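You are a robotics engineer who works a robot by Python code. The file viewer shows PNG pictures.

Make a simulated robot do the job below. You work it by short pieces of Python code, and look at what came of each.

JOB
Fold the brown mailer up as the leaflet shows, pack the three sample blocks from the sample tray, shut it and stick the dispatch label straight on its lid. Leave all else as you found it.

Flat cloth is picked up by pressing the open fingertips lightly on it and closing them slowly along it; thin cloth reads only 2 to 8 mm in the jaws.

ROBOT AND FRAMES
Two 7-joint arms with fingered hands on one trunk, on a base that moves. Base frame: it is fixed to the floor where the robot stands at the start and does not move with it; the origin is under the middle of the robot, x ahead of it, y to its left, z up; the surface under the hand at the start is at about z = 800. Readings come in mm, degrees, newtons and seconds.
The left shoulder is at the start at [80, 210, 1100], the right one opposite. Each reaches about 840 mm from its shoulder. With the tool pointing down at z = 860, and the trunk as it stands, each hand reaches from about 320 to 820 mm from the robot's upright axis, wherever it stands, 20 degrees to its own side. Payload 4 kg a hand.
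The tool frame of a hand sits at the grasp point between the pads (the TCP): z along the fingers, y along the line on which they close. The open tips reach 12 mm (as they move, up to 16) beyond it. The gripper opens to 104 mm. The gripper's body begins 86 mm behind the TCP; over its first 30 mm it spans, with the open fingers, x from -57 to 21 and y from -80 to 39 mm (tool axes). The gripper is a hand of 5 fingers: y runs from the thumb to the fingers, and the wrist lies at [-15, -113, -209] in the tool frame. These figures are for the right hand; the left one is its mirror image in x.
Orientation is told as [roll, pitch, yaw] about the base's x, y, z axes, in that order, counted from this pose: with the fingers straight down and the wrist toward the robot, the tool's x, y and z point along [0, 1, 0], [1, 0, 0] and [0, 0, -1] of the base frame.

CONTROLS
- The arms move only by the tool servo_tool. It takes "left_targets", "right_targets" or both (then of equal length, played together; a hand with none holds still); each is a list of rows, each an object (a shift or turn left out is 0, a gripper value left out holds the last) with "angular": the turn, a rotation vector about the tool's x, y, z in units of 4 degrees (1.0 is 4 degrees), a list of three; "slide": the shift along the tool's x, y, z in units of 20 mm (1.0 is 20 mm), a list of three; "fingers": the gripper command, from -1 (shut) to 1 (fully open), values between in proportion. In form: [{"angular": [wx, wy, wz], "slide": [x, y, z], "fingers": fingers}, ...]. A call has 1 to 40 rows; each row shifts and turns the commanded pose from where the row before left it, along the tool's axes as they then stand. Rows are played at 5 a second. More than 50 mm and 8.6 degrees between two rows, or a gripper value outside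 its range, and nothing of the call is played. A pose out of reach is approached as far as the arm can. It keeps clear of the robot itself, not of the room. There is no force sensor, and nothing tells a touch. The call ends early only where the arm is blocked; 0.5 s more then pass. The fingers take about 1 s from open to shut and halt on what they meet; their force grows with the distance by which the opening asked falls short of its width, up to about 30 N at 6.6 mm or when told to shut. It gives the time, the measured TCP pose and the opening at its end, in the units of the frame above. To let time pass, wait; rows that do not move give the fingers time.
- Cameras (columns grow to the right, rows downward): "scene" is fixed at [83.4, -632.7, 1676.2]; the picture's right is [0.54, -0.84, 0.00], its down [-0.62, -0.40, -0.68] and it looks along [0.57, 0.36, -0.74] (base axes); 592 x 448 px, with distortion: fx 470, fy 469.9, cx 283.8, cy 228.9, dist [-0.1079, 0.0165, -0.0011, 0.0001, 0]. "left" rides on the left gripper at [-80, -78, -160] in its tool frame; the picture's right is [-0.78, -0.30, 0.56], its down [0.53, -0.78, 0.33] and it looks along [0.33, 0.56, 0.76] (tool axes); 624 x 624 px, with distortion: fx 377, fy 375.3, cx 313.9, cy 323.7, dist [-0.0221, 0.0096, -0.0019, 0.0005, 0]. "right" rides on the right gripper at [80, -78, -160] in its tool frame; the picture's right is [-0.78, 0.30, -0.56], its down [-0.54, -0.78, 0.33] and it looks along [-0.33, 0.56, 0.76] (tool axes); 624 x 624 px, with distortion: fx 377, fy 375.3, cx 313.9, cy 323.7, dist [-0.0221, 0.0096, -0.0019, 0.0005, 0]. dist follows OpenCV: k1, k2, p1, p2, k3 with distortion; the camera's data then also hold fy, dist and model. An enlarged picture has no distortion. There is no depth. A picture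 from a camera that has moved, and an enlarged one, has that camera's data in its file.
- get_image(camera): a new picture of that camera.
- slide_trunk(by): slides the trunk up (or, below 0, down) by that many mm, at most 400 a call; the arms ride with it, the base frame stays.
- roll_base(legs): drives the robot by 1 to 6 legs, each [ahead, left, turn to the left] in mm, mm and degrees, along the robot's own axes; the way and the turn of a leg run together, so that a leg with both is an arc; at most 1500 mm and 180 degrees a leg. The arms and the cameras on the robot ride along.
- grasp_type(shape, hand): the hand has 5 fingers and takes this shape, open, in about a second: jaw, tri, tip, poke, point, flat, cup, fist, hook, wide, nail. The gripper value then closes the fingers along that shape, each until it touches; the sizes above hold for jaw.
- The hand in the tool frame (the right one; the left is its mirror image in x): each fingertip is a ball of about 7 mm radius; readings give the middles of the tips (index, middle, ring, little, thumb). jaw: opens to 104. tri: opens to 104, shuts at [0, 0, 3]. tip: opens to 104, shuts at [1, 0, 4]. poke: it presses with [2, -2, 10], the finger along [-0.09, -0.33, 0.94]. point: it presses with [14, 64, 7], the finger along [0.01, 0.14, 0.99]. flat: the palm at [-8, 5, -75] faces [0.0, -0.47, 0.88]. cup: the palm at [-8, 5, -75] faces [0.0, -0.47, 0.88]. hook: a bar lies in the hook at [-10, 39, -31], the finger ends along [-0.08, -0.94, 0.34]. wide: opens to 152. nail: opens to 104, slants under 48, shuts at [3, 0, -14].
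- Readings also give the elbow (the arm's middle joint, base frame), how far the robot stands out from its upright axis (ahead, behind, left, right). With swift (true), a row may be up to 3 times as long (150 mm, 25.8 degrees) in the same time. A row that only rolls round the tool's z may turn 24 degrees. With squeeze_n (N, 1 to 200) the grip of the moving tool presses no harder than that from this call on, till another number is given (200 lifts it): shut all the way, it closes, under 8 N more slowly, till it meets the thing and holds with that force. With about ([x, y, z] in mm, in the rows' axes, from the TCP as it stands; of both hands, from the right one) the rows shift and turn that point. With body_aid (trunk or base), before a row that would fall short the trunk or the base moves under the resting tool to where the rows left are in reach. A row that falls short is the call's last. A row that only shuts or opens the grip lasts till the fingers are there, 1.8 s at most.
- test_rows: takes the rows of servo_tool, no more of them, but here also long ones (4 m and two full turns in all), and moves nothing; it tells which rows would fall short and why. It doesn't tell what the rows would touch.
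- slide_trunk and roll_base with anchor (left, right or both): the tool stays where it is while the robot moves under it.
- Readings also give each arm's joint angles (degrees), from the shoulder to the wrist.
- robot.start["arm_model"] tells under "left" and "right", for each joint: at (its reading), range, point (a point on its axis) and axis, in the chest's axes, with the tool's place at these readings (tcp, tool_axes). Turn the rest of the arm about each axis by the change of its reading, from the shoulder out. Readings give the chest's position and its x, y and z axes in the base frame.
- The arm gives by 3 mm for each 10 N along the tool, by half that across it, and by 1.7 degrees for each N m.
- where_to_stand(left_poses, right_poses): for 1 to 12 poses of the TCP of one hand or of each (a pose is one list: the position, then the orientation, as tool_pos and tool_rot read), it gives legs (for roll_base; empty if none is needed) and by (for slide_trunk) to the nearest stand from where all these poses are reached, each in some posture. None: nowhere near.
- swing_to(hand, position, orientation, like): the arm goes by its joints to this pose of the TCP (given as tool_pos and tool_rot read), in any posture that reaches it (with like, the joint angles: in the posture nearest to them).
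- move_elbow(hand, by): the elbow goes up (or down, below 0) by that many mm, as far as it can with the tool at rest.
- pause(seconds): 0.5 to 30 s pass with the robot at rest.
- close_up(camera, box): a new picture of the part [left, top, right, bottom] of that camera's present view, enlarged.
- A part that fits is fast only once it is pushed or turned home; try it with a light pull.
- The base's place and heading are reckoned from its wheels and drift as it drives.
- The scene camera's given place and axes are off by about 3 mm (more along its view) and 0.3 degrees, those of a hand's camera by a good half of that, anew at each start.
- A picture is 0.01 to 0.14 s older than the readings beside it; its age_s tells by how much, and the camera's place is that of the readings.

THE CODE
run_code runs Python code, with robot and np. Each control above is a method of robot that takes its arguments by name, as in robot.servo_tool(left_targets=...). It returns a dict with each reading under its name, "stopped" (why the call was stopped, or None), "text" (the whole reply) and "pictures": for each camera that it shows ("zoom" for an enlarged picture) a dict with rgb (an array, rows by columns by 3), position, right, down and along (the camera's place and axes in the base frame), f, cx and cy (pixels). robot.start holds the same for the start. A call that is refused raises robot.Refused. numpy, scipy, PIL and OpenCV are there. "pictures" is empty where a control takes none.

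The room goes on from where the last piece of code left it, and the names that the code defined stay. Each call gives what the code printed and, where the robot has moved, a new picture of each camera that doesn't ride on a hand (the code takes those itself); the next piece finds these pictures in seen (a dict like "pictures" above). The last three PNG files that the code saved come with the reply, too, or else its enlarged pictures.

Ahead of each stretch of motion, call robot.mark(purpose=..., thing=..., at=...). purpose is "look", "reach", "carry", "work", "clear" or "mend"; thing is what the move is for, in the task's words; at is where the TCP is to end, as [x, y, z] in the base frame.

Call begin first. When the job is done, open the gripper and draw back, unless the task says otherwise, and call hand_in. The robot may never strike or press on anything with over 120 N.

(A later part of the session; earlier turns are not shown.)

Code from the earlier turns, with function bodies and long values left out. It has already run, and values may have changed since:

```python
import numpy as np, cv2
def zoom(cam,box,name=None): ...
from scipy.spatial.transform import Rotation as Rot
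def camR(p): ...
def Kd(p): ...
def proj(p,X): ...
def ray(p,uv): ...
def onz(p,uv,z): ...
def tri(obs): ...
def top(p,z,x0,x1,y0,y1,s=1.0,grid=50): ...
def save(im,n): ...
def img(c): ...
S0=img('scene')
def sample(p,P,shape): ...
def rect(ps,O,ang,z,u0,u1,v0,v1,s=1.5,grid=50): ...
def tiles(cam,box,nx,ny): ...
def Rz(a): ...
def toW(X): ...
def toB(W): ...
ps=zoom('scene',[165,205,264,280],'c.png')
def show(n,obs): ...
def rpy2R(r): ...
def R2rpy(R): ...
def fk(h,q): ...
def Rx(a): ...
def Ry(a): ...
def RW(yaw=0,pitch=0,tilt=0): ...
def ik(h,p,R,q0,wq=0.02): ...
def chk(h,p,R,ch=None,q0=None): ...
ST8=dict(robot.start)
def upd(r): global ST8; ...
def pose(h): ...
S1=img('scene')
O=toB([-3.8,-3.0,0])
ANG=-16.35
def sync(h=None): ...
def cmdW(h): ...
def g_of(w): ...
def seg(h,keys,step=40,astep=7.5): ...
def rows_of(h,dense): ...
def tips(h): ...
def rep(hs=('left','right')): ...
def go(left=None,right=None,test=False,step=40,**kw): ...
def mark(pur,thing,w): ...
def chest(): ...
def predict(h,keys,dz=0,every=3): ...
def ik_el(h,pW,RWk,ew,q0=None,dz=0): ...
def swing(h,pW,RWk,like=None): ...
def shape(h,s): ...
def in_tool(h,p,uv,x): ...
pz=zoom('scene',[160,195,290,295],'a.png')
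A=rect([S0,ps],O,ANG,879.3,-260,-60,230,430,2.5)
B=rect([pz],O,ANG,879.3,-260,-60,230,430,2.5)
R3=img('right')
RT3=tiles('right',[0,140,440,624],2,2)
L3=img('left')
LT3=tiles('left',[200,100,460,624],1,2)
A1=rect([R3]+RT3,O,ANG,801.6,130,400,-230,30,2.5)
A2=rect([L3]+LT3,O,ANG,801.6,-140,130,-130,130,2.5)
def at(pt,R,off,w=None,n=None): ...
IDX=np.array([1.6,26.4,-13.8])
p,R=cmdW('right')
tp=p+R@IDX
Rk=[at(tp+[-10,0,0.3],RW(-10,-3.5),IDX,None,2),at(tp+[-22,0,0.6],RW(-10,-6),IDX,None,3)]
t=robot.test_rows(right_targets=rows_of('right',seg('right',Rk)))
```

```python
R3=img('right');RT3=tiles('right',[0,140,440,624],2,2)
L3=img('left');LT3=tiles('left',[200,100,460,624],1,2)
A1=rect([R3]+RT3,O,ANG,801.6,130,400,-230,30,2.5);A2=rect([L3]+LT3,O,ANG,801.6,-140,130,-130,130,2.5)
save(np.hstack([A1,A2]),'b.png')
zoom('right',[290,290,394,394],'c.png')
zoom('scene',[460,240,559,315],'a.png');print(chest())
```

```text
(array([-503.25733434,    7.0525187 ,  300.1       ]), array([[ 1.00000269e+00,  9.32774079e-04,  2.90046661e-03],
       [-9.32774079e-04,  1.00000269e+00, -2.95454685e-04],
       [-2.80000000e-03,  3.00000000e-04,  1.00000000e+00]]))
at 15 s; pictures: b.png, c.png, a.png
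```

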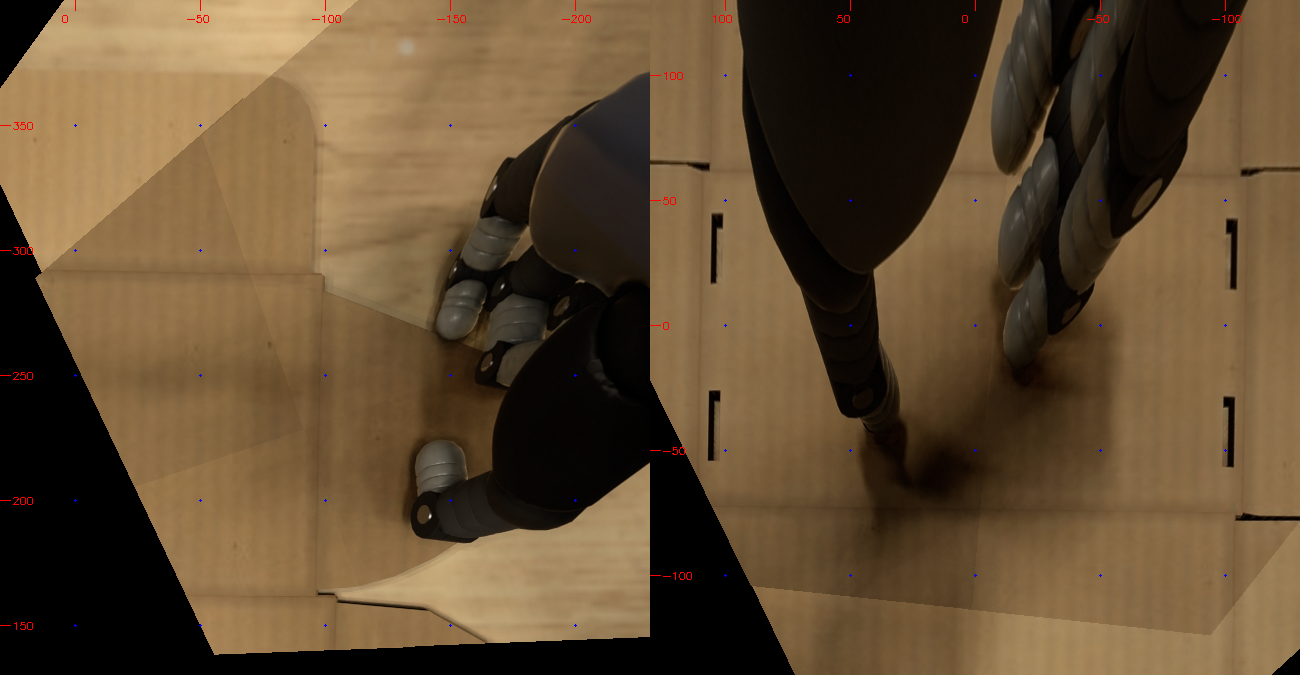

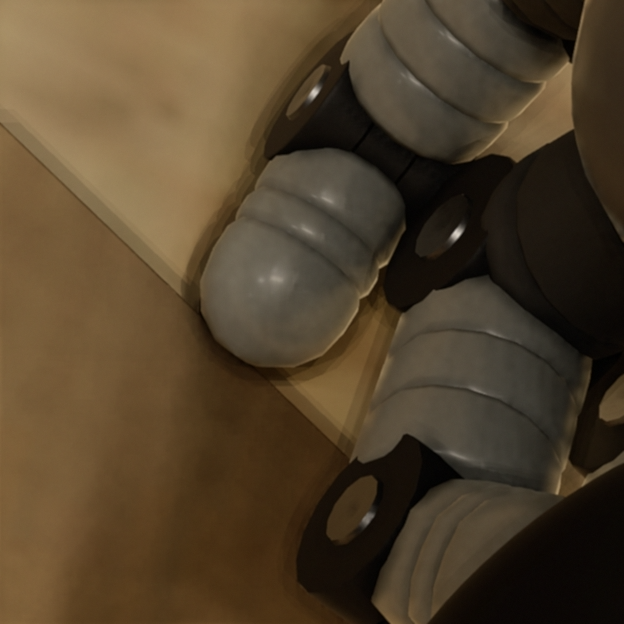

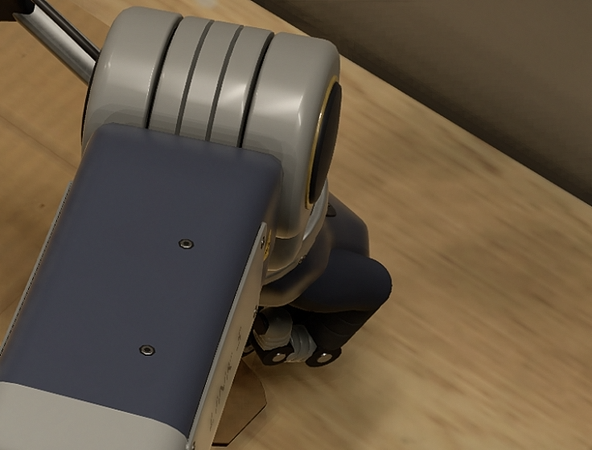

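```python
def arc(p,R,c,axis,deg,rot=1.0,dr=0.0):
    """turn pose (p,R) about the line (c,axis) by deg; the hand turns rot times as much"""
    ax=np.array(axis,float);ax/=np.linalg.norm(ax);c=np.array(c,float)
    Q=Rot.from_rotvec(ax*np.radians(deg)).as_matrix();Qh=Rot.from_rotvec(ax*np.radians(deg*rot)).as_matrix()
    d=p-c;rad=d-ax*(d@ax)
    return c+Q@(d+dr*rad/np.linalg.norm(rad)),Qh@R
p,R=cmdW('right');p=p+[0,0,1.5]
Rk=[]
for a in (1.5,3.5,6,9,12):
    P2,R2_=arc(p,R,[60,0,1],[0,-1,0],a,1.0,-0.08*a);Rk.append((P2,R2_,None,1))
mark('work','brown mailer',Rk[-1][0])
go(None,Rk);print(ST8['right_fingertips'])
zoom('right',[230,260,430,460],'a.png');save(img('left')['rgb'],'l.png')
```

```text
right W [ 234.  -143.4   35.8] err [-1.1  1.5  1.6] [-0.4 -0.  -0.1] grip 39.8 q [ 17.  74. -72.  49.  38. -59.  47.] elb [-156. -301.  215.]
   tips [[259.0, -147.7, 52.2], [224.0, -151.9, 81.7], [216.8, -167.8, 89.1], [213.8, -178.2, 95.0], [205.1, -137.8, 47.4]]
[[0.5, 26.9, -13.7], [-8.7, -3.6, -46.8], [-25.4, -7.1, -55.1], [-36.0, -7.7, -61.4], [0.9, -28.1, -14.5]]
at 17 s; pictures: scene, a.png, l.png
```

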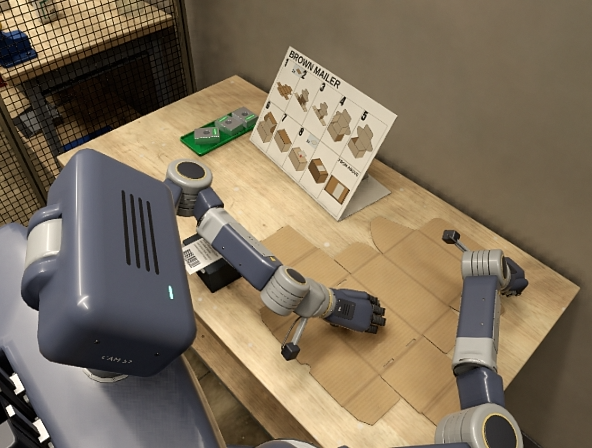

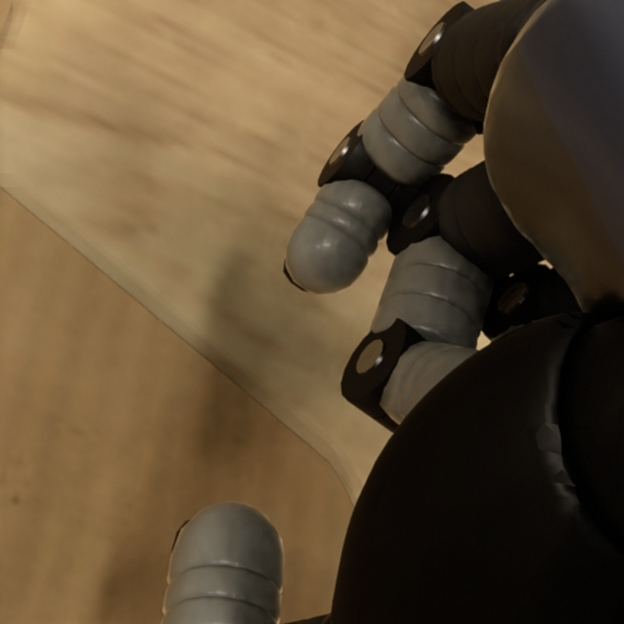

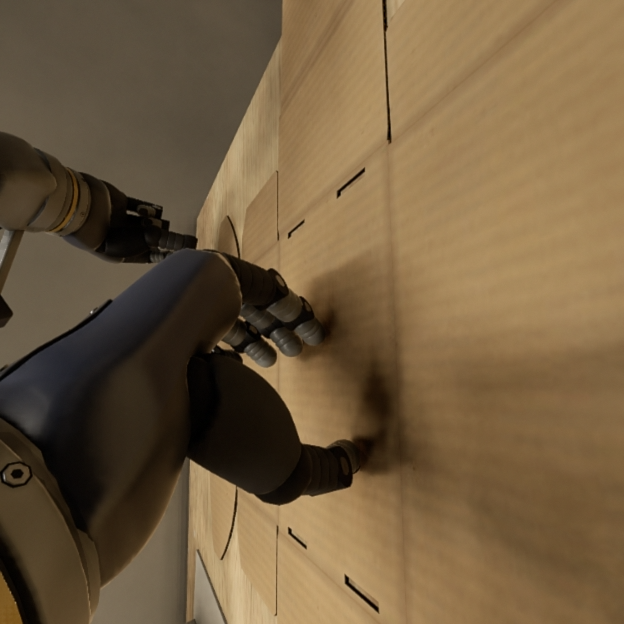

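```python
t=tips('right');print(proj(S1,toB(t[0])),proj(S1,toB(t[4])))
def zat(cam,W,half):
    p=img(cam);uv=proj(p,toB(W))[0];H,Wd=p['rgb'].shape[:2];hy=half*H/Wd
    return zoom(cam,[float(np.clip(uv[0]-half,0,Wd-2*half)),float(np.clip(uv[1]-hy,0,H-2*hy)),float(np.clip(uv[0]+half,2*half,Wd)),float(np.clip(uv[1]+hy,2*hy,H))])
pi_=zat('right',t[0],52);pt_=zat('right',t[4],52);pli=zat('left',tips('left')[0],52);plt_=zat('left',tips('left')[4],52)
im=np.vstack([np.hstack([pi_['rgb'],pt_['rgb']]),np.hstack([pli['rgb'],plt_['rgb']])])
save((255*(im/255.)**0.6).astype(np.uint8),'a.png')
R3=img('right');RT3=tiles('right',[0,140,440,624],2,2)
save(rect([R3]+RT3,O,ANG,801.6,130,400,-230,30,2.5),'b.png')
save(zat('scene',t[0],49)['rgb'],'c.png')
```

```text
[[501.39431436 284.37458485]] [[483.53505045 296.50296994]]
at 17 s; pictures: a.png, b.png, c.png
```

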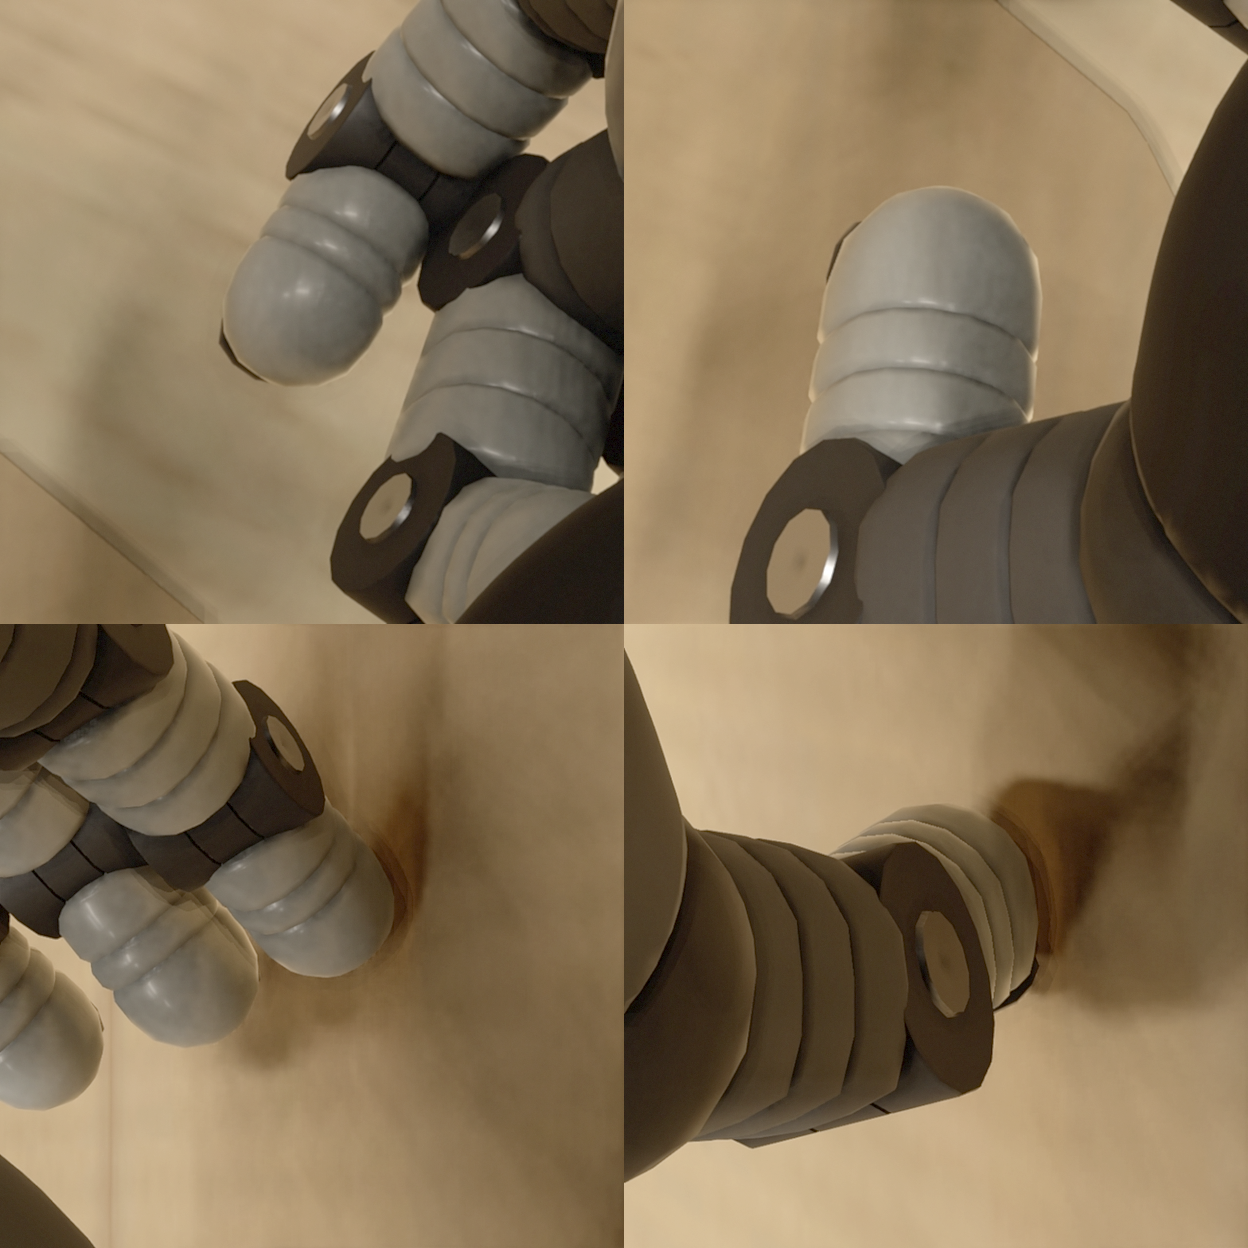

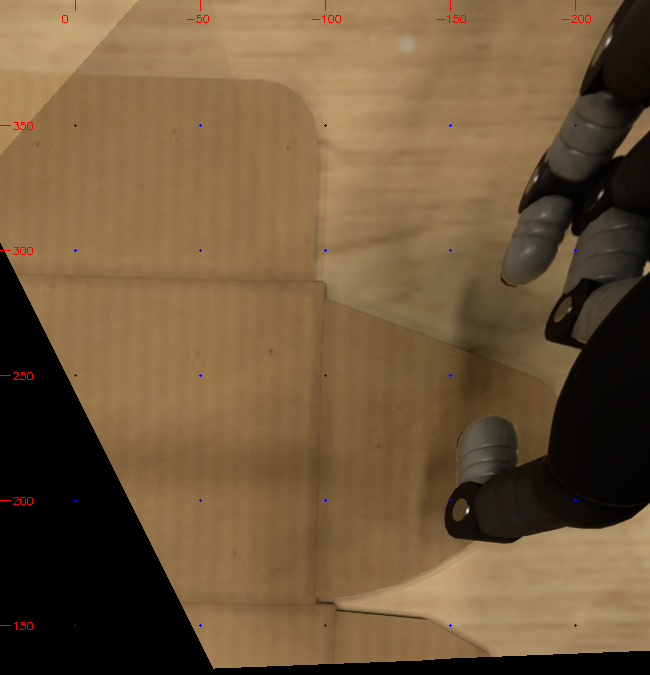

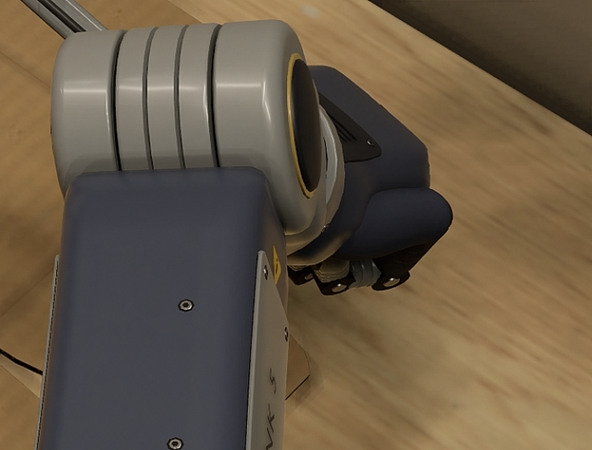

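```python
Lk=[([-35,5,13.3],None,None,1),([-42,-55,13.3],None,None,3),([-90,-105,13.3],None,None,3),([-140,-127,13.3],None,None,3),([-151,-131,13.3],None,None,1)]
Rh=RW(-10,-22)
Rk=[at([175,-315,45],Rh,IDX,44,11)]
go(Lk,Rk,test=True)
predict('left',Lk);predict('right',Rk+[at([158,-313,-11],Rh,IDX,44,3)])
```

```text
11 rows: every row is in reach
left fingertips at the last pose, as now bent (base frame): [[454.0, -622.0, 809.0], [468.0, -620.0, 817.0], [479.0, -617.0, 829.0], [487.0, -617.0, 847.0], [443.0, -553.0, 811.0]]
right fingertips at the last pose, as now bent (base frame): [[708.0, -854.0, 846.0], [689.0, -856.0, 889.0], [682.0, -870.0, 897.0], [679.0, -881.0, 904.0], [663.0, -831.0, 868.0]]
2 [-40. -35.  13.] err 0.0 [  17.   75. -102.  106.   24.  -65.   36.] elb [-154.  324.  228.] wr [-181.   26.  196.]
5 [-74. -88.  13.] err 0.0 [   5.   73. -100.  103.   22.  -73.   41.] elb [-141.  263.  218.] wr [-215.  -27.  196.]
8 [-123. -120.   13.] err 0.0 [ -5.  71. -99. 104.  21. -82.  47.] elb [-141.  215.  209.] wr [-264.  -59.  196.]
10 [-151. -131.   13.] err 0.0 [-10.  70. -99. 104.  20. -87.  49.] elb [-144.  191.  204.] wr [-292.  -70.  196.]
2 [ 211. -190.   36.] err 0.0 [ 22.  75. -69.  48.  46. -64.  37.] elb [-167. -324.  218.] wr [ 102. -192.  248.]
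5 [ 186. -236.   38.] err 0.0 [ 26.  76. -67.  46.  52. -71.  28.] elb [-174. -342.  224.] wr [ 106. -241.  263.]
8 [ 162. -281.   41.] err 0.0 [ 28.  78. -66.  42.  57. -77.  20.] elb [-179. -354.  233.] wr [ 112. -289.  274.]
11 [ 140. -311.   23.] err 0.0 [ 30.  77. -66.  39.  59. -80.  15.] elb [-185. -363.  228.] wr [ 111. -321.  260.]
13 [ 129. -309.  -14.] err 0.0 [ 32.  72. -67.  42.  57. -77.  16.] elb [-197. -368.  206.] wr [  99. -320.  222.]
at 17 s; pictures: scene
```

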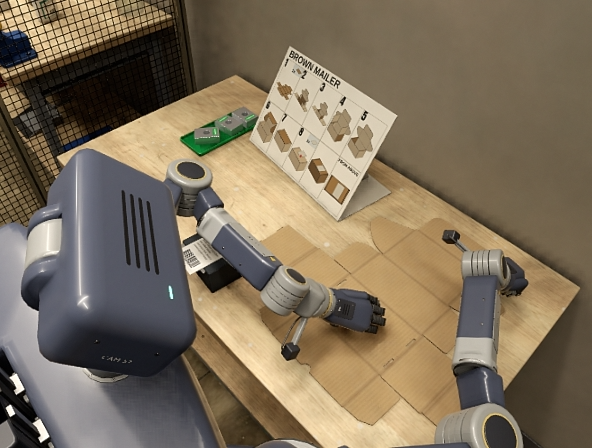

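```python
mark('carry','brown mailer',[-151,-131,13])
go(Lk,Rk);print(ST8['left_fingertips'],ST8['right_fingertips'])
R3=img('right');RT3=tiles('right',[0,100,440,624],2,2)
L3=img('left');LT3=tiles('left',[200,100,460,624],1,2)
A1=rect([R3]+RT3,O,ANG,801.6,10,280,-370,-110,2.5);A2=rect([L3]+LT3,O,ANG,801.6,-260,10,-275,-15,2.5)
save(np.hstack([A1,A2]),'b.png');save(R3['rgb'],'r.png')
```

```text
left W [-149.4 -131.5   14.1] err [ 1.6 -0.5  0.8] [ 0.5 -0.2  0.3] grip 46.6 q [-10.  70. -98. 105.  20. -88.  49.] elb [-145.  190.  203.]
   tips [[-135.4, -159.5, 9.8], [-124.7, -149.6, 17.7], [-117.0, -139.7, 29.2], [-109.8, -137.1, 47.6], [-161.2, -103.0, 12.4]]
right W [ 142.6 -310.    43. ] err [-2.9  1.5  0.9] [0.  0.2 0. ] grip 43.1 q [ 30.  80. -66.  39.  61. -82.  15.] elb [-182. -369.  241.]
   tips [[174.8, -315.1, 45.7], [155.2, -321.0, 87.7], [152.2, -337.4, 96.7], [152.2, -348.2, 102.8], [121.0, -304.7, 68.3]]
[[-4.6, 31.0, 4.0], [11.7, 28.2, 4.2], [27.7, 24.1, 0.1], [43.5, 26.3, -11.9], [3.5, -30.6, 2.3]] [[0.5, 29.2, -14.8], [-8.7, -3.6, -46.8], [-25.4, -7.1, -55.1], [-36.0, -7.7, -61.4], [1.4, -30.1, -15.0]]
at 20 s; pictures: scene, b.png, r.png
```

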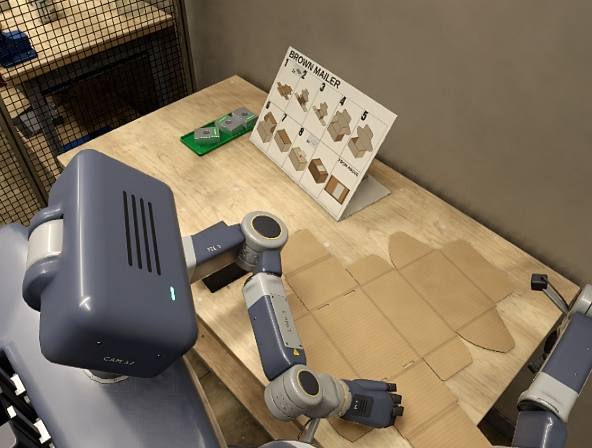

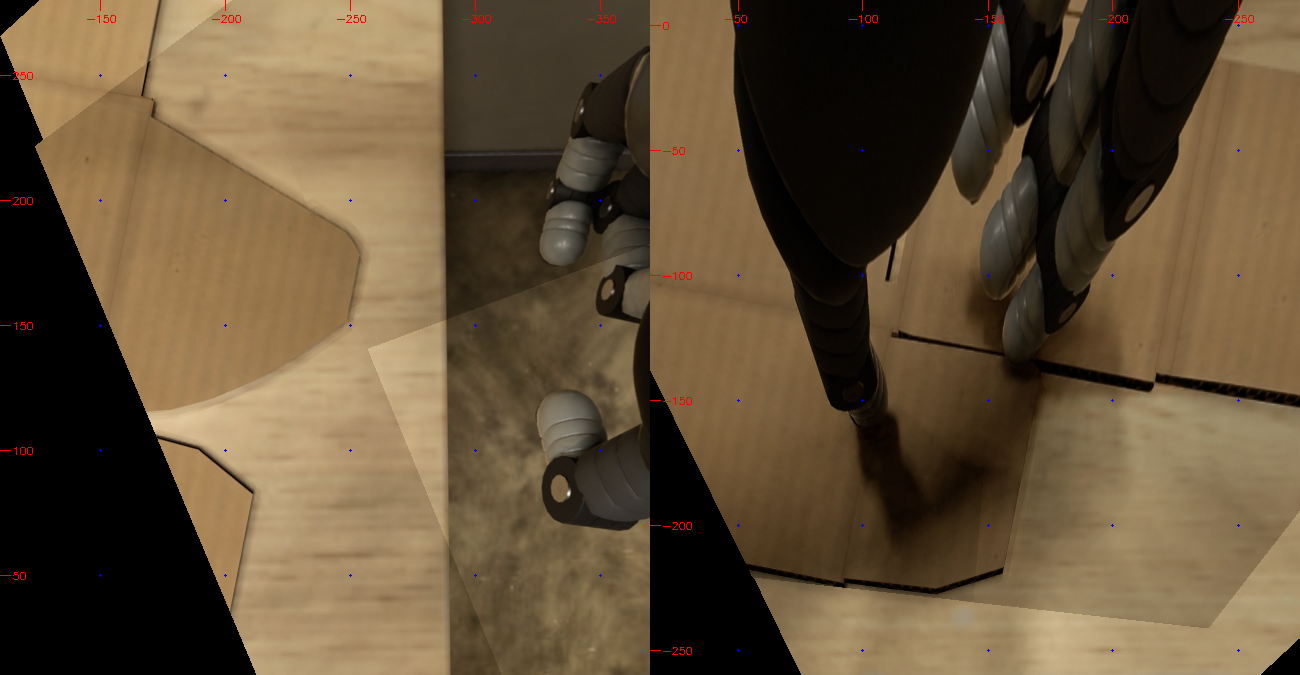

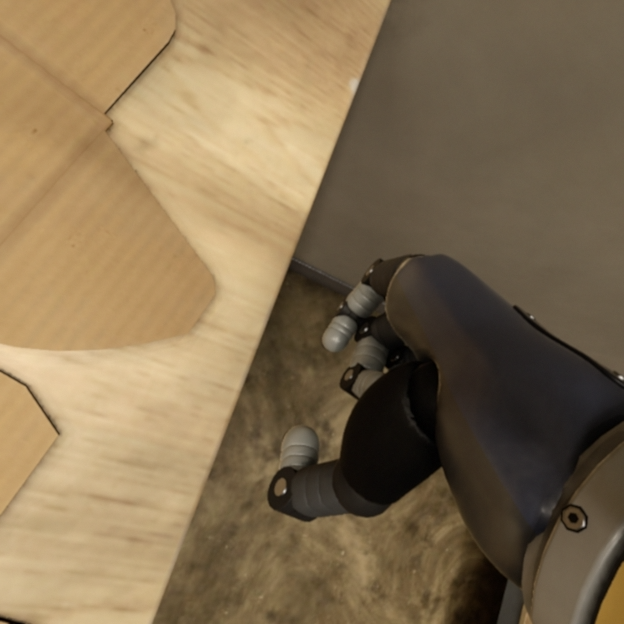

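```python
BX=[-35.5,-20.3,-10.8]
def bw(p): return np.array([BX[0],BX[1],0])+Rz(BX[2])@np.array(p,float)
def wb(p): return (np.array(p,float)-np.array([BX[0],BX[1],0]))@Rz(BX[2])
def BR(yaw=0,pitch=0,tilt=0): return RW(yaw+BX[2],pitch,tilt)
Lk=[([-148,-120,35],None,70,1),([-95,70,45],RW(-60,0,0),104,6)]
predict('left',Lk)
mark('mend','brown mailer',[-92,71,-5])
go(Lk)
shape('left','flat');rep(['left'])
save(img('left')['rgb'],'l.png')
```

```text
2 [-130.  -57.   38.] err 0.0 [ 14.  71. -95. 117.  31. -77.  40.] elb [-154.  305.  209.] wr [-241.   19.  236.]
5 [-104.   38.   43.] err 0.0 [ 43.  72. -92. 117.  59. -61.  15.] elb [-229.  427.  211.] wr [-165.  136.  252.]
6 [-95.  70.  45.] err 0.0 [ 50.  72. -89. 114.  71. -61.   3.] elb [-257.  448.  208.] wr [-139.  176.  254.]
left W [-96.1  72.   45.8] err [-1.1  2.   0.8] [-0.3 -0.1  0. ] grip 103.5 q [ 51.  75. -91. 115.  73. -58.   4.] elb [-259.  455.  221.]
   tips [[-71.9, 18.8, 44.3], [-56.9, 26.1, 41.5], [-43.4, 34.5, 45.9], [-31.5, 47.3, 62.7], [-126.4, 124.1, 44.2]]
left flat 96.0 [[-11.2, 94.7, -23.6], [11.8, 101.8, -16.1], [31.7, 91.9, -17.8], [54.4, 73.8, -33.1], [-48.0, 52.0, -46.0]]
left W [-95.1  72.2  45.5] err [-0.1  2.2  0.5] [0.1 0.1 0.1] grip 96.0 q [ 50.  75. -91. 115.  73. -59.   4.] elb [-257.  451.  222.]
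   tips [[-57.2, -15.4, 68.9], [-33.7, -9.9, 61.4], [-21.5, 8.6, 63.1], [-11.0, 35.6, 78.5], [-110.4, 3.0, 91.4]]
at 22 s; pictures: scene, l.png
```

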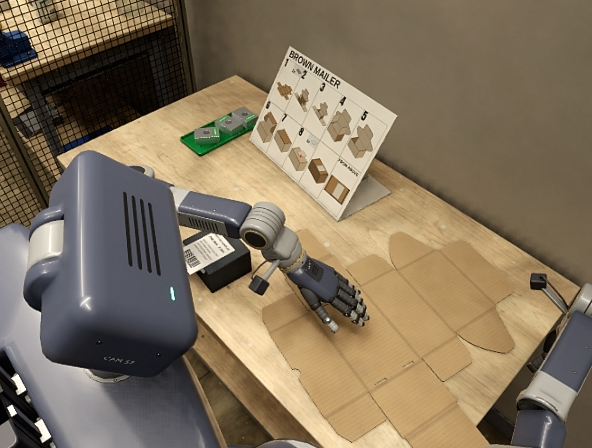

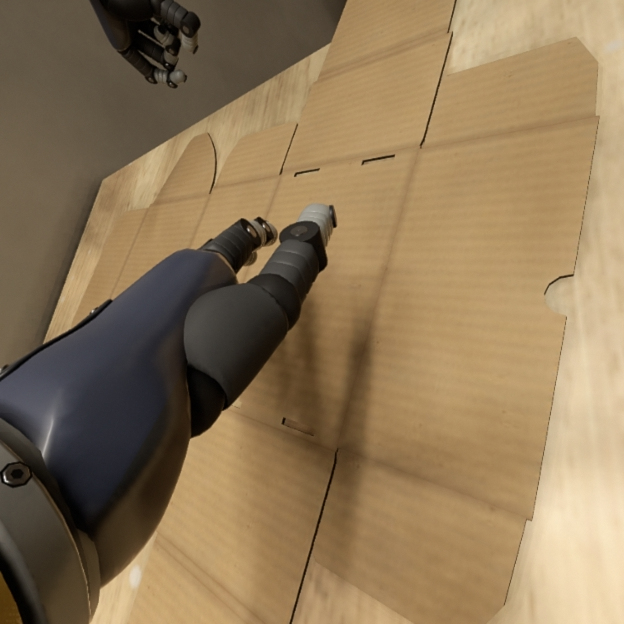

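```python
zoom('left',[110,0,214,104],'a.png')
L4=img('left');LT4=tiles('left',[100,0,624,624],2,3)
def rectB(ps,w,u0,u1,v0,v1,s=1.6,grid=50):
    return rect(ps,toB([BX[0],BX[1],0]),ANG+BX[2],800+w,u0,u1,v0,v1,s,grid)
save(rectB([L4]+LT4,1.6,-200,400,-360,360),'b.png')
MID=np.array([11.8,101.8,-16.1])
Rf=RW(-60,5,8)
for t in ST8['left_fingertips']: print((Rf@(np.array(t)-MID)).round(1))
Lk=[at([-28,-20,20],Rf,MID,None,2),at([-28,-20,4],Rf,MID,None,2)]
predict('left',Lk)
go(Lk);print(ST8['left_fingertips'])
```

```text
[-24.3  -5.5   3.6]
[0. 0. 0.]
[11.7 18.6  3.6]
[19.5 45.8 20.2]
[-80.6  12.9  16.9]
2 [-86.  62. -14.] err 0.0 [  53.   64. -102.  115.   49.  -50.    7.] elb [-276.  447.  171.] wr [-164.  168.  184.]
3 [-86.  62. -22.] err 0.0 [  53.   63. -103.  114.   48.  -49.    7.] elb [-279.  446.  167.] wr [-164.  168.  176.]
left W [-84.5  62.7 -21.8] err [1.6 0.9 0.6] [-0.1 -0.3  0.1] grip 0.3 q [  54.   64. -104.  114.   48.  -48.    7.] elb [-282.  447.  170.]
   tips [[-50.4, -26.4, 10.0], [-26.1, -23.2, 8.7], [-12.5, -3.9, 15.4], [-6.8, 27.3, 26.0], [-97.0, -6.0, 24.2]]
[[-11.7, 96.7, -25.1], [10.4, 105.9, -19.7], [32.7, 96.7, -24.1], [54.9, 73.6, -33.8], [-38.9, 57.1, -47.0]]
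at 24 s; pictures: scene, a.png, b.png
```

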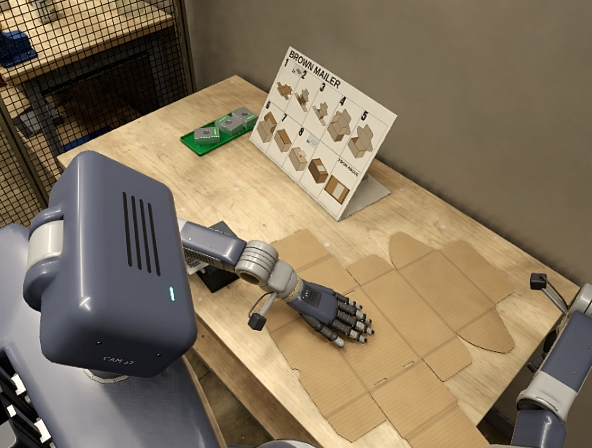

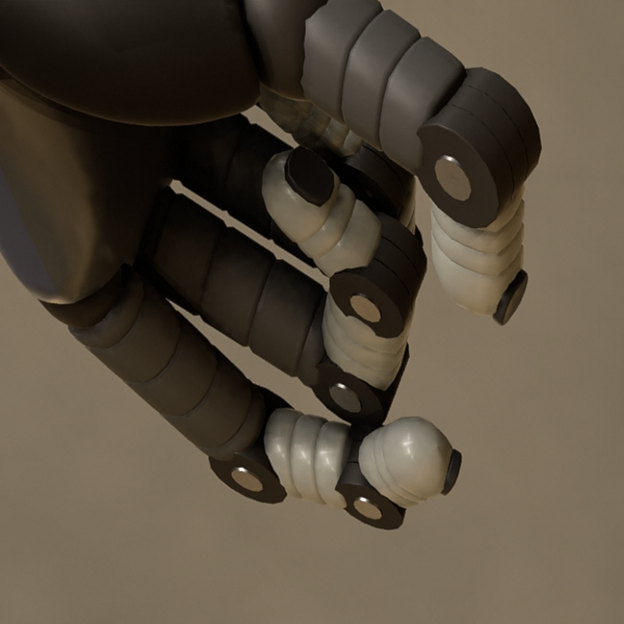

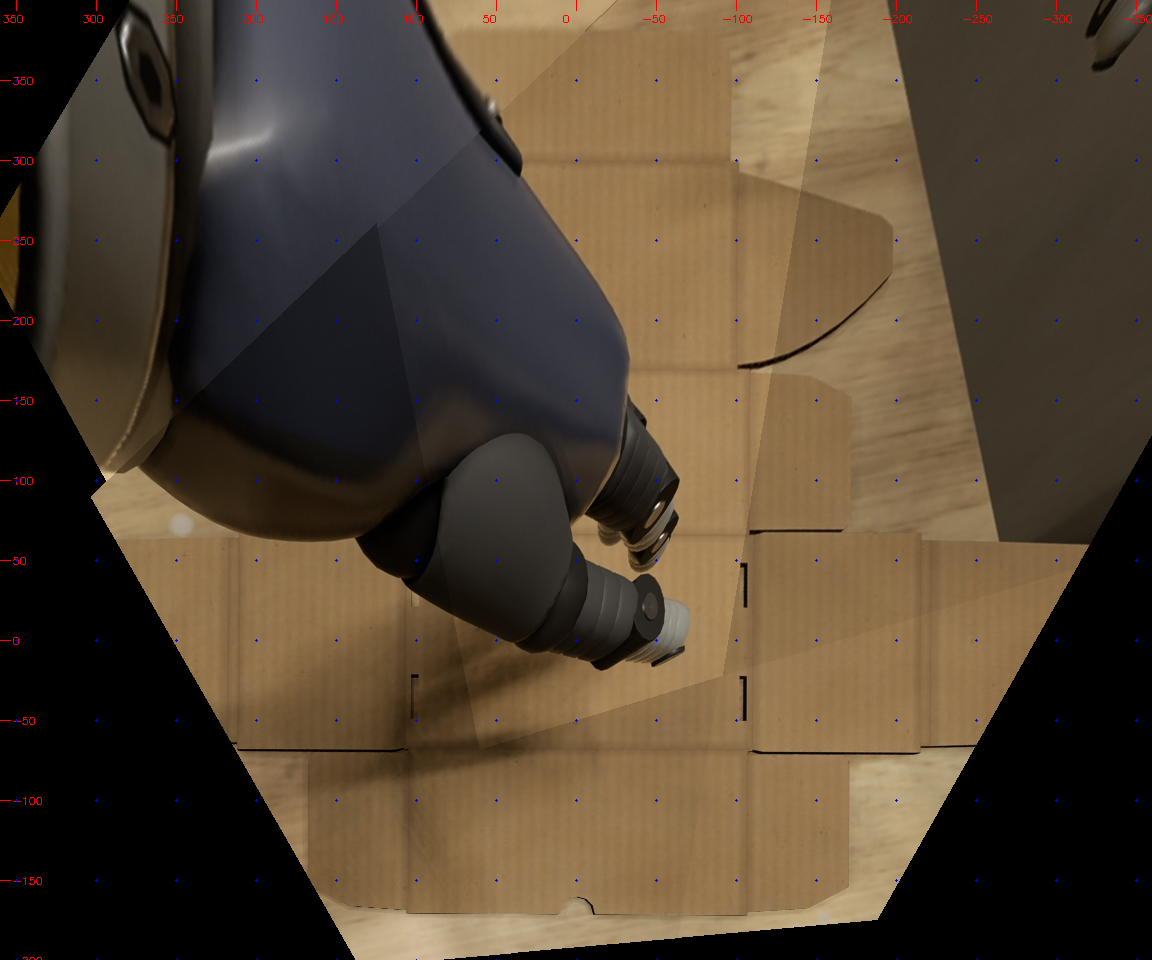

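```python
MID=np.array([10.4,105.9,-19.7]);Rf=RW(-60,5,2)
Lk=[at([-27.5,-24,2.5],Rf,MID,None,2),at([-30,-32,2.5],Rf,MID,None,1),at([-45,-70,2.5],Rf,MID,None,2),at([-92,-128,2.5],Rf,MID,None,4),at([-99,-135,2.5],Rf,MID,None,1)]
predict('left',Lk)
mark('carry','brown mailer',Lk[-1][0])
go(Lk);print(ST8['left_fingertips'])
BX=[-107,-131.5,-10.8]
L4=img('left');LT4=tiles('left',[100,0,624,624],2,3)
R3=img('right');RT3=tiles('right',[0,100,440,624],2,2)
save(rectB([L4]+LT4,1.6,-200,200,-360,200),'a.png')
save(rectB([R3]+RT3,1.6,130,400,-260,0,2.5),'b.png')
```

```text
2 [-90.  53. -27.] err 0.0 [  52.   64. -103.  111.   57.  -46.    4.] elb [-272.  445.  173.] wr [-149.  171.  172.]
5 [-117.    0.  -27.] err 0.0 [  43.   58. -101.  113.   44.  -53.   16.] elb [-249.  409.  146.] wr [-176.  118.  172.]
8 [-152.  -43.  -27.] err 0.0 [  34.   53. -100.  115.   33.  -59.   26.] elb [-235.  370.  122.] wr [-211.   75.  172.]
9 [-159.  -50.  -27.] err 0.0 [  32.   52. -100.  115.   32.  -61.   27.] elb [-233.  363.  118.] wr [-218.   68.  172.]
left W [-154.7  -45.3  -21.6] err [4.5 4.8 5.1] [-1.  -1.1  0.8] grip 0.3 q [  34.   54. -101.  116.   31.  -59.   28.] elb [-235.  368.  124.]
   tips [[-118.6, -129.3, 9.0], [-94.4, -129.6, 8.1], [-79.9, -109.2, 14.5], [-73.5, -77.4, 22.5], [-165.8, -111.5, 29.9]]
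[[-11.0, 93.6, -20.8], [9.5, 106.0, -17.6], [32.7, 96.7, -24.1], [54.9, 73.6, -33.8], [-41.3, 56.7, -47.3]]
at 26 s; pictures: scene, a.png, b.png
```

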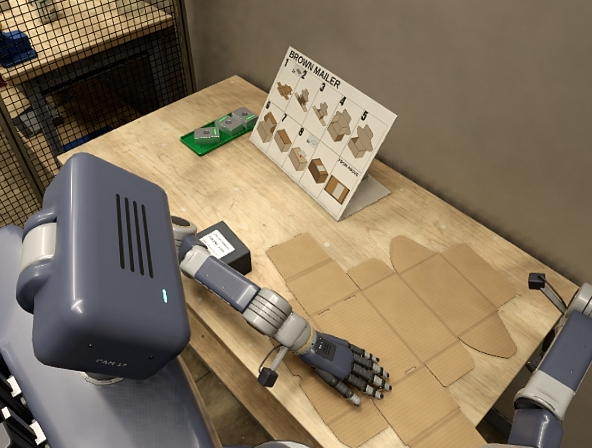

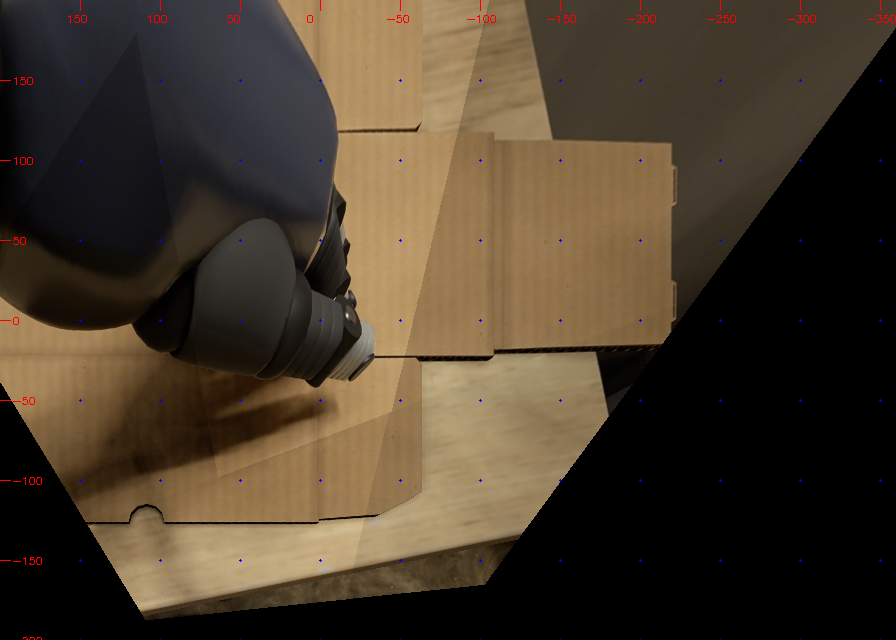

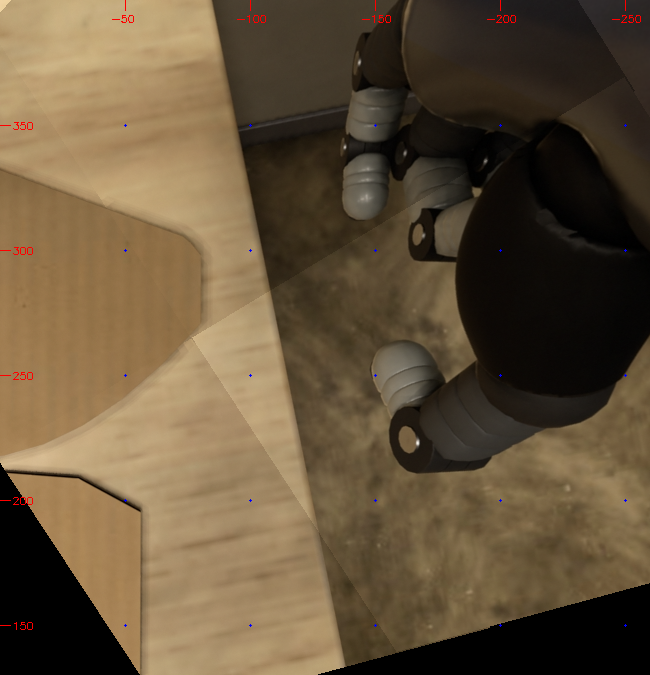

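```python
print(chest())
mark('mend','label dispenser',cmdW('left')[0])
r=upd(robot.move_elbow(hand='left',by=130));rep();print(chest())
pz2=zoom('scene',[160,195,290,295],'a.png')
A=rect([S0,ps],O,ANG,879.3,-260,-60,230,430,2.5);B=rect([pz2],O,ANG,879.3,-260,-60,230,430,2.5)
save(np.hstack([A,B]),'b.png')
```

```text
(array([-506.7668283 ,    8.00301971,  299.7       ]), array([[ 1.00002570e+00,  3.00737241e-04, -7.72788932e-04],
       [-3.00737241e-04,  1.00002570e+00,  5.02789485e-04],
       [ 8.00000000e-04, -5.00000000e-04,  1.00000000e+00]]))
left W [-158.1  -50.7  -22.2] err [ 1.1 -0.7  4.5] [-0.7 -0.3  0.2] grip 95.9 q [  24.   79. -115.  116.   30.  -45.   59.] elb [-164.  354.  257.]
   tips [[-122.2, -137.8, 12.1], [-97.5, -136.5, 8.7], [-83.4, -115.6, 12.6], [-76.9, -83.5, 19.4], [-168.1, -117.0, 28.3]]
right W [ 143.4 -309.6   43.5] err [-2.1  1.8  1.4] [-0.1  0.1  0.1] grip 43.1 q [ 30.  80. -66.  40.  61. -82.  16.] elb [-183. -367.  238.]
   tips [[175.7, -314.7, 46.2], [156.0, -320.6, 88.2], [153.0, -337.0, 97.3], [153.0, -347.7, 103.3], [121.8, -304.4, 68.7]]
(array([-503.12172318,    7.30073154,  300.        ]), array([[ 9.99974540e-01,  8.36818079e-04,  2.79300586e-03],
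       [-8.36818079e-04,  9.99974540e-01, -6.39623523e-04],
       [-2.80000000e-03,  6.00000000e-04,  1.00000000e+00]]))
at 28 s; pictures: scene, a.png, b.png
```

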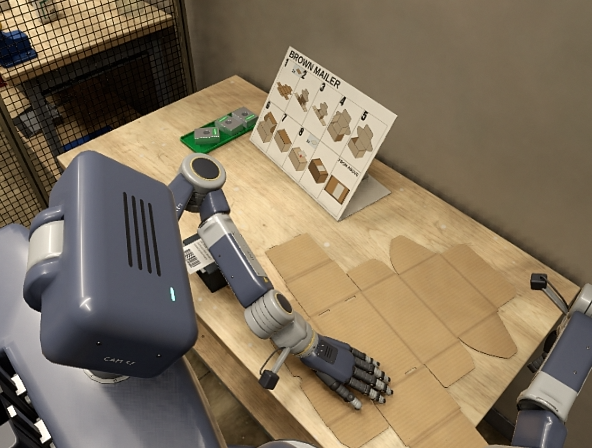

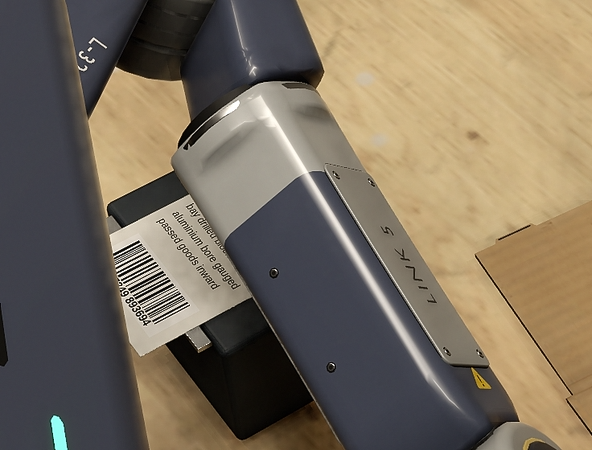

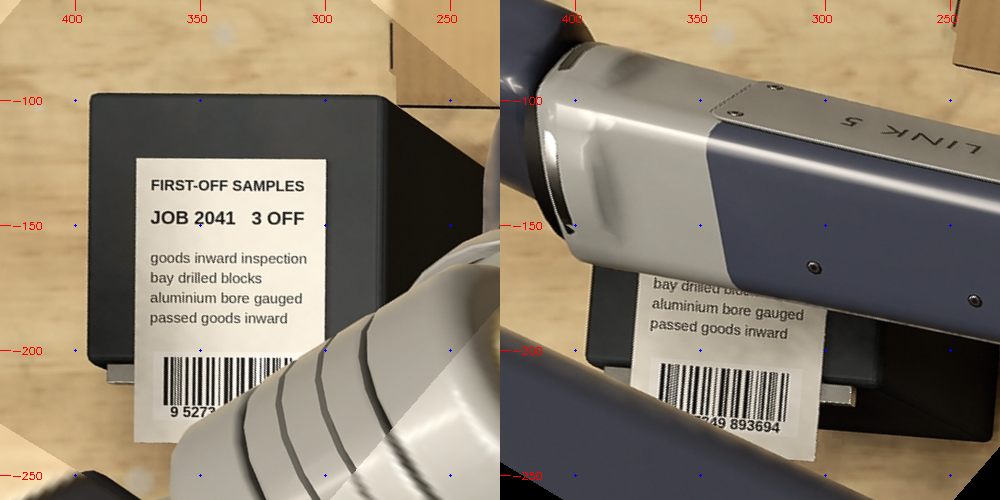

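```python
SQ=Rz(-0.75);SC0=np.array([631,-498.5,805.]);SC1=np.array([629.5,-503.8,801.6])
def fixS(p):
    p=dict(p);p['position']=SQ@(np.array(p['position'])-SC0)+SC1
    for k in ('right','down','along'): p[k]=SQ@np.array(p[k])
    return p
def img(c):
    p=robot.get_image(camera=c)['pictures'][c];return fixS(p) if c=='scene' else p
def zoom(cam,box,name=None):
    p=robot.close_up(camera=cam,box=[float(b) for b in box])['pictures']['zoom']
    if name: save(p['rgb'],name)
    return fixS(p) if cam=='scene' else p
def predict(h,keys,dz=0,every=3,quiet=False,step=40):
    c,A=chest();c=c+np.array([0,0,dz]);q=np.array(ST8[h+'_joint angles'],float);D=seg(h,keys,step);bad=[]
    for i,(p,R,g) in enumerate(D):
        q,e=ik(h,A.T@(p-c),A.T@R,q,0.05)
        pts=fk(h,q)[2]@A.T+c;el=pts[3]
        lim=175 if (el[0]>-350 and 180<el[1]<490) else (110 if (el[0]>-370 and el[1]>-400) else -999)
        if el[2]<lim: bad.append((i,'elbow',el.round()))
        if e>4: bad.append((i,'reach',round(e,1)))
        if not quiet and (i%every==every-1 or i==len(D)-1): print(i,p.round(),'err %.1f'%e,q.round(),'elb',el.round(),'wr',pts[5].round())
    return bad
def mv(left=None,right=None,step=40,force=False,**kw):
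    for h,k in (('left',left),('right',right)):
        if k:
            bad=predict(h,k,quiet=True,step=step)
            if bad and not force: raise RuntimeError('not played: %s %s'%(h,bad[:3]))
    D={h:seg(h,k,step) for h,k in (('left',left),('right',right)) if k};n=max(len(d) for d in D.values())
    for h in D: D[h]+=[D[h][-1]]*(n-len(D[h]))
    t=robot.test_rows(**{h+'_targets':rows_of(h,D[h][:40]) for h in D})
    if 'every row is in reach' not in t['text']: raise RuntimeError('not played: '+t['text'])
    return go(left,right,step=step,**kw)
BX=[-44,-33,-10.8]
S2=img('scene');ST2=tiles('scene',[250,215,540,448],3,3)
save(rectB([S2]+ST2,1.6,-200,400,-360,360),'a.png')
```

```text
at 28 s; pictures: a.png
```

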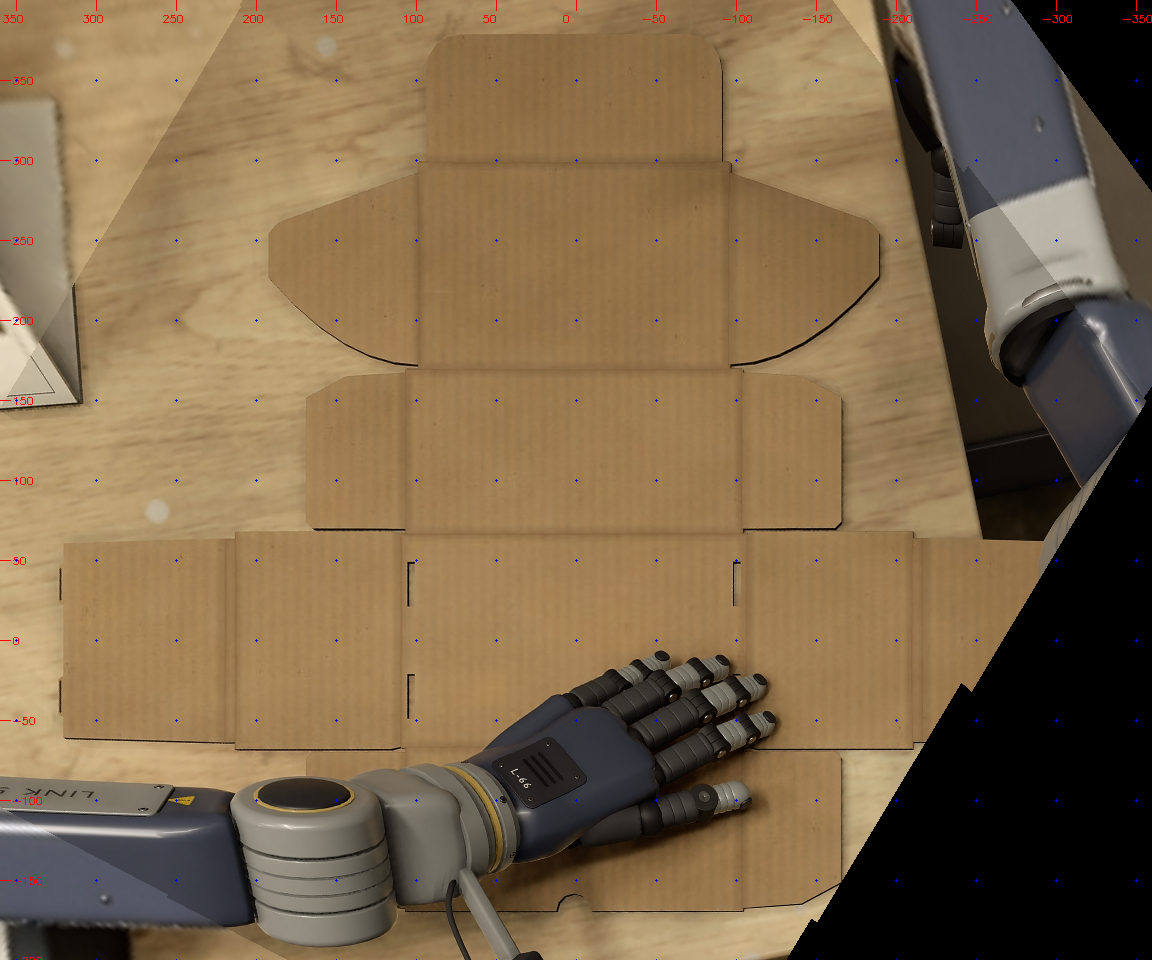

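```python
BX=[-44,-31.3,-10.8]
mark('reach','brown mailer',bw([0,-299,-8]))
shape('right','wide')
Rk=[(bw([60,-285,45]),BR(0,-5),None,4),(bw([0,-299,25]),BR(0),None,2)]
predict('right',Rk)
mv(None,Rk);print(ST8['right_fingertips'],[wb(t).round(1).tolist() for t in tips('right')])
R3=img('right');save(R3['rgb'],'r.png')
save(rectB([R3]+tiles('right',[0,100,624,624],2,2),1.6,-120,130,-420,-150,2.5),'b.png')
```

```text
right wide 147.9 [[6.8, 82.2, -13.6], [-10.3, 77.7, -11.3], [-29.2, 76.2, -11.8], [-46.3, 69.7, -30.6], [-0.2, -82.1, -13.2]]
2 [   8. -320.   44.] err 0.0 [ 63.  64. -72.  95.  50. -85.  32.] elb [-323. -449.  165.] wr [ -72. -320.  269.]
5 [-100. -325.   25.] err 0.0 [ 95.  52. -87. 123.  39. -80.  30.] elb [-465. -433.  114.] wr [-214. -318.  234.]
right W [-102.1 -324.2   27.2] err [-2.1  0.8  2.2] [-0.1 -0.3 -0.1] grip 152.0 q [ 95.  52. -88. 124.  38. -79.  32.] elb [-465. -437.  120.]
   tips [[-20.2, -333.5, 42.5], [-23.2, -350.8, 40.8], [-25.3, -367.7, 44.9], [-35.3, -383.8, 65.4], [-184.5, -307.0, 42.2]]
[[6.4, 82.2, -14.9], [-11.1, 82.6, -13.2], [-28.1, 83.7, -17.3], [-45.8, 77.1, -37.8], [1.2, -84.1, -15.4]] [[80.0, -292.4, 42.5], [80.3, -309.9, 40.8], [81.4, -326.9, 44.9], [74.6, -344.6, 65.4], [-86.3, -297.2, 42.2]]
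at 30 s; pictures: scene, r.png, b.png
```

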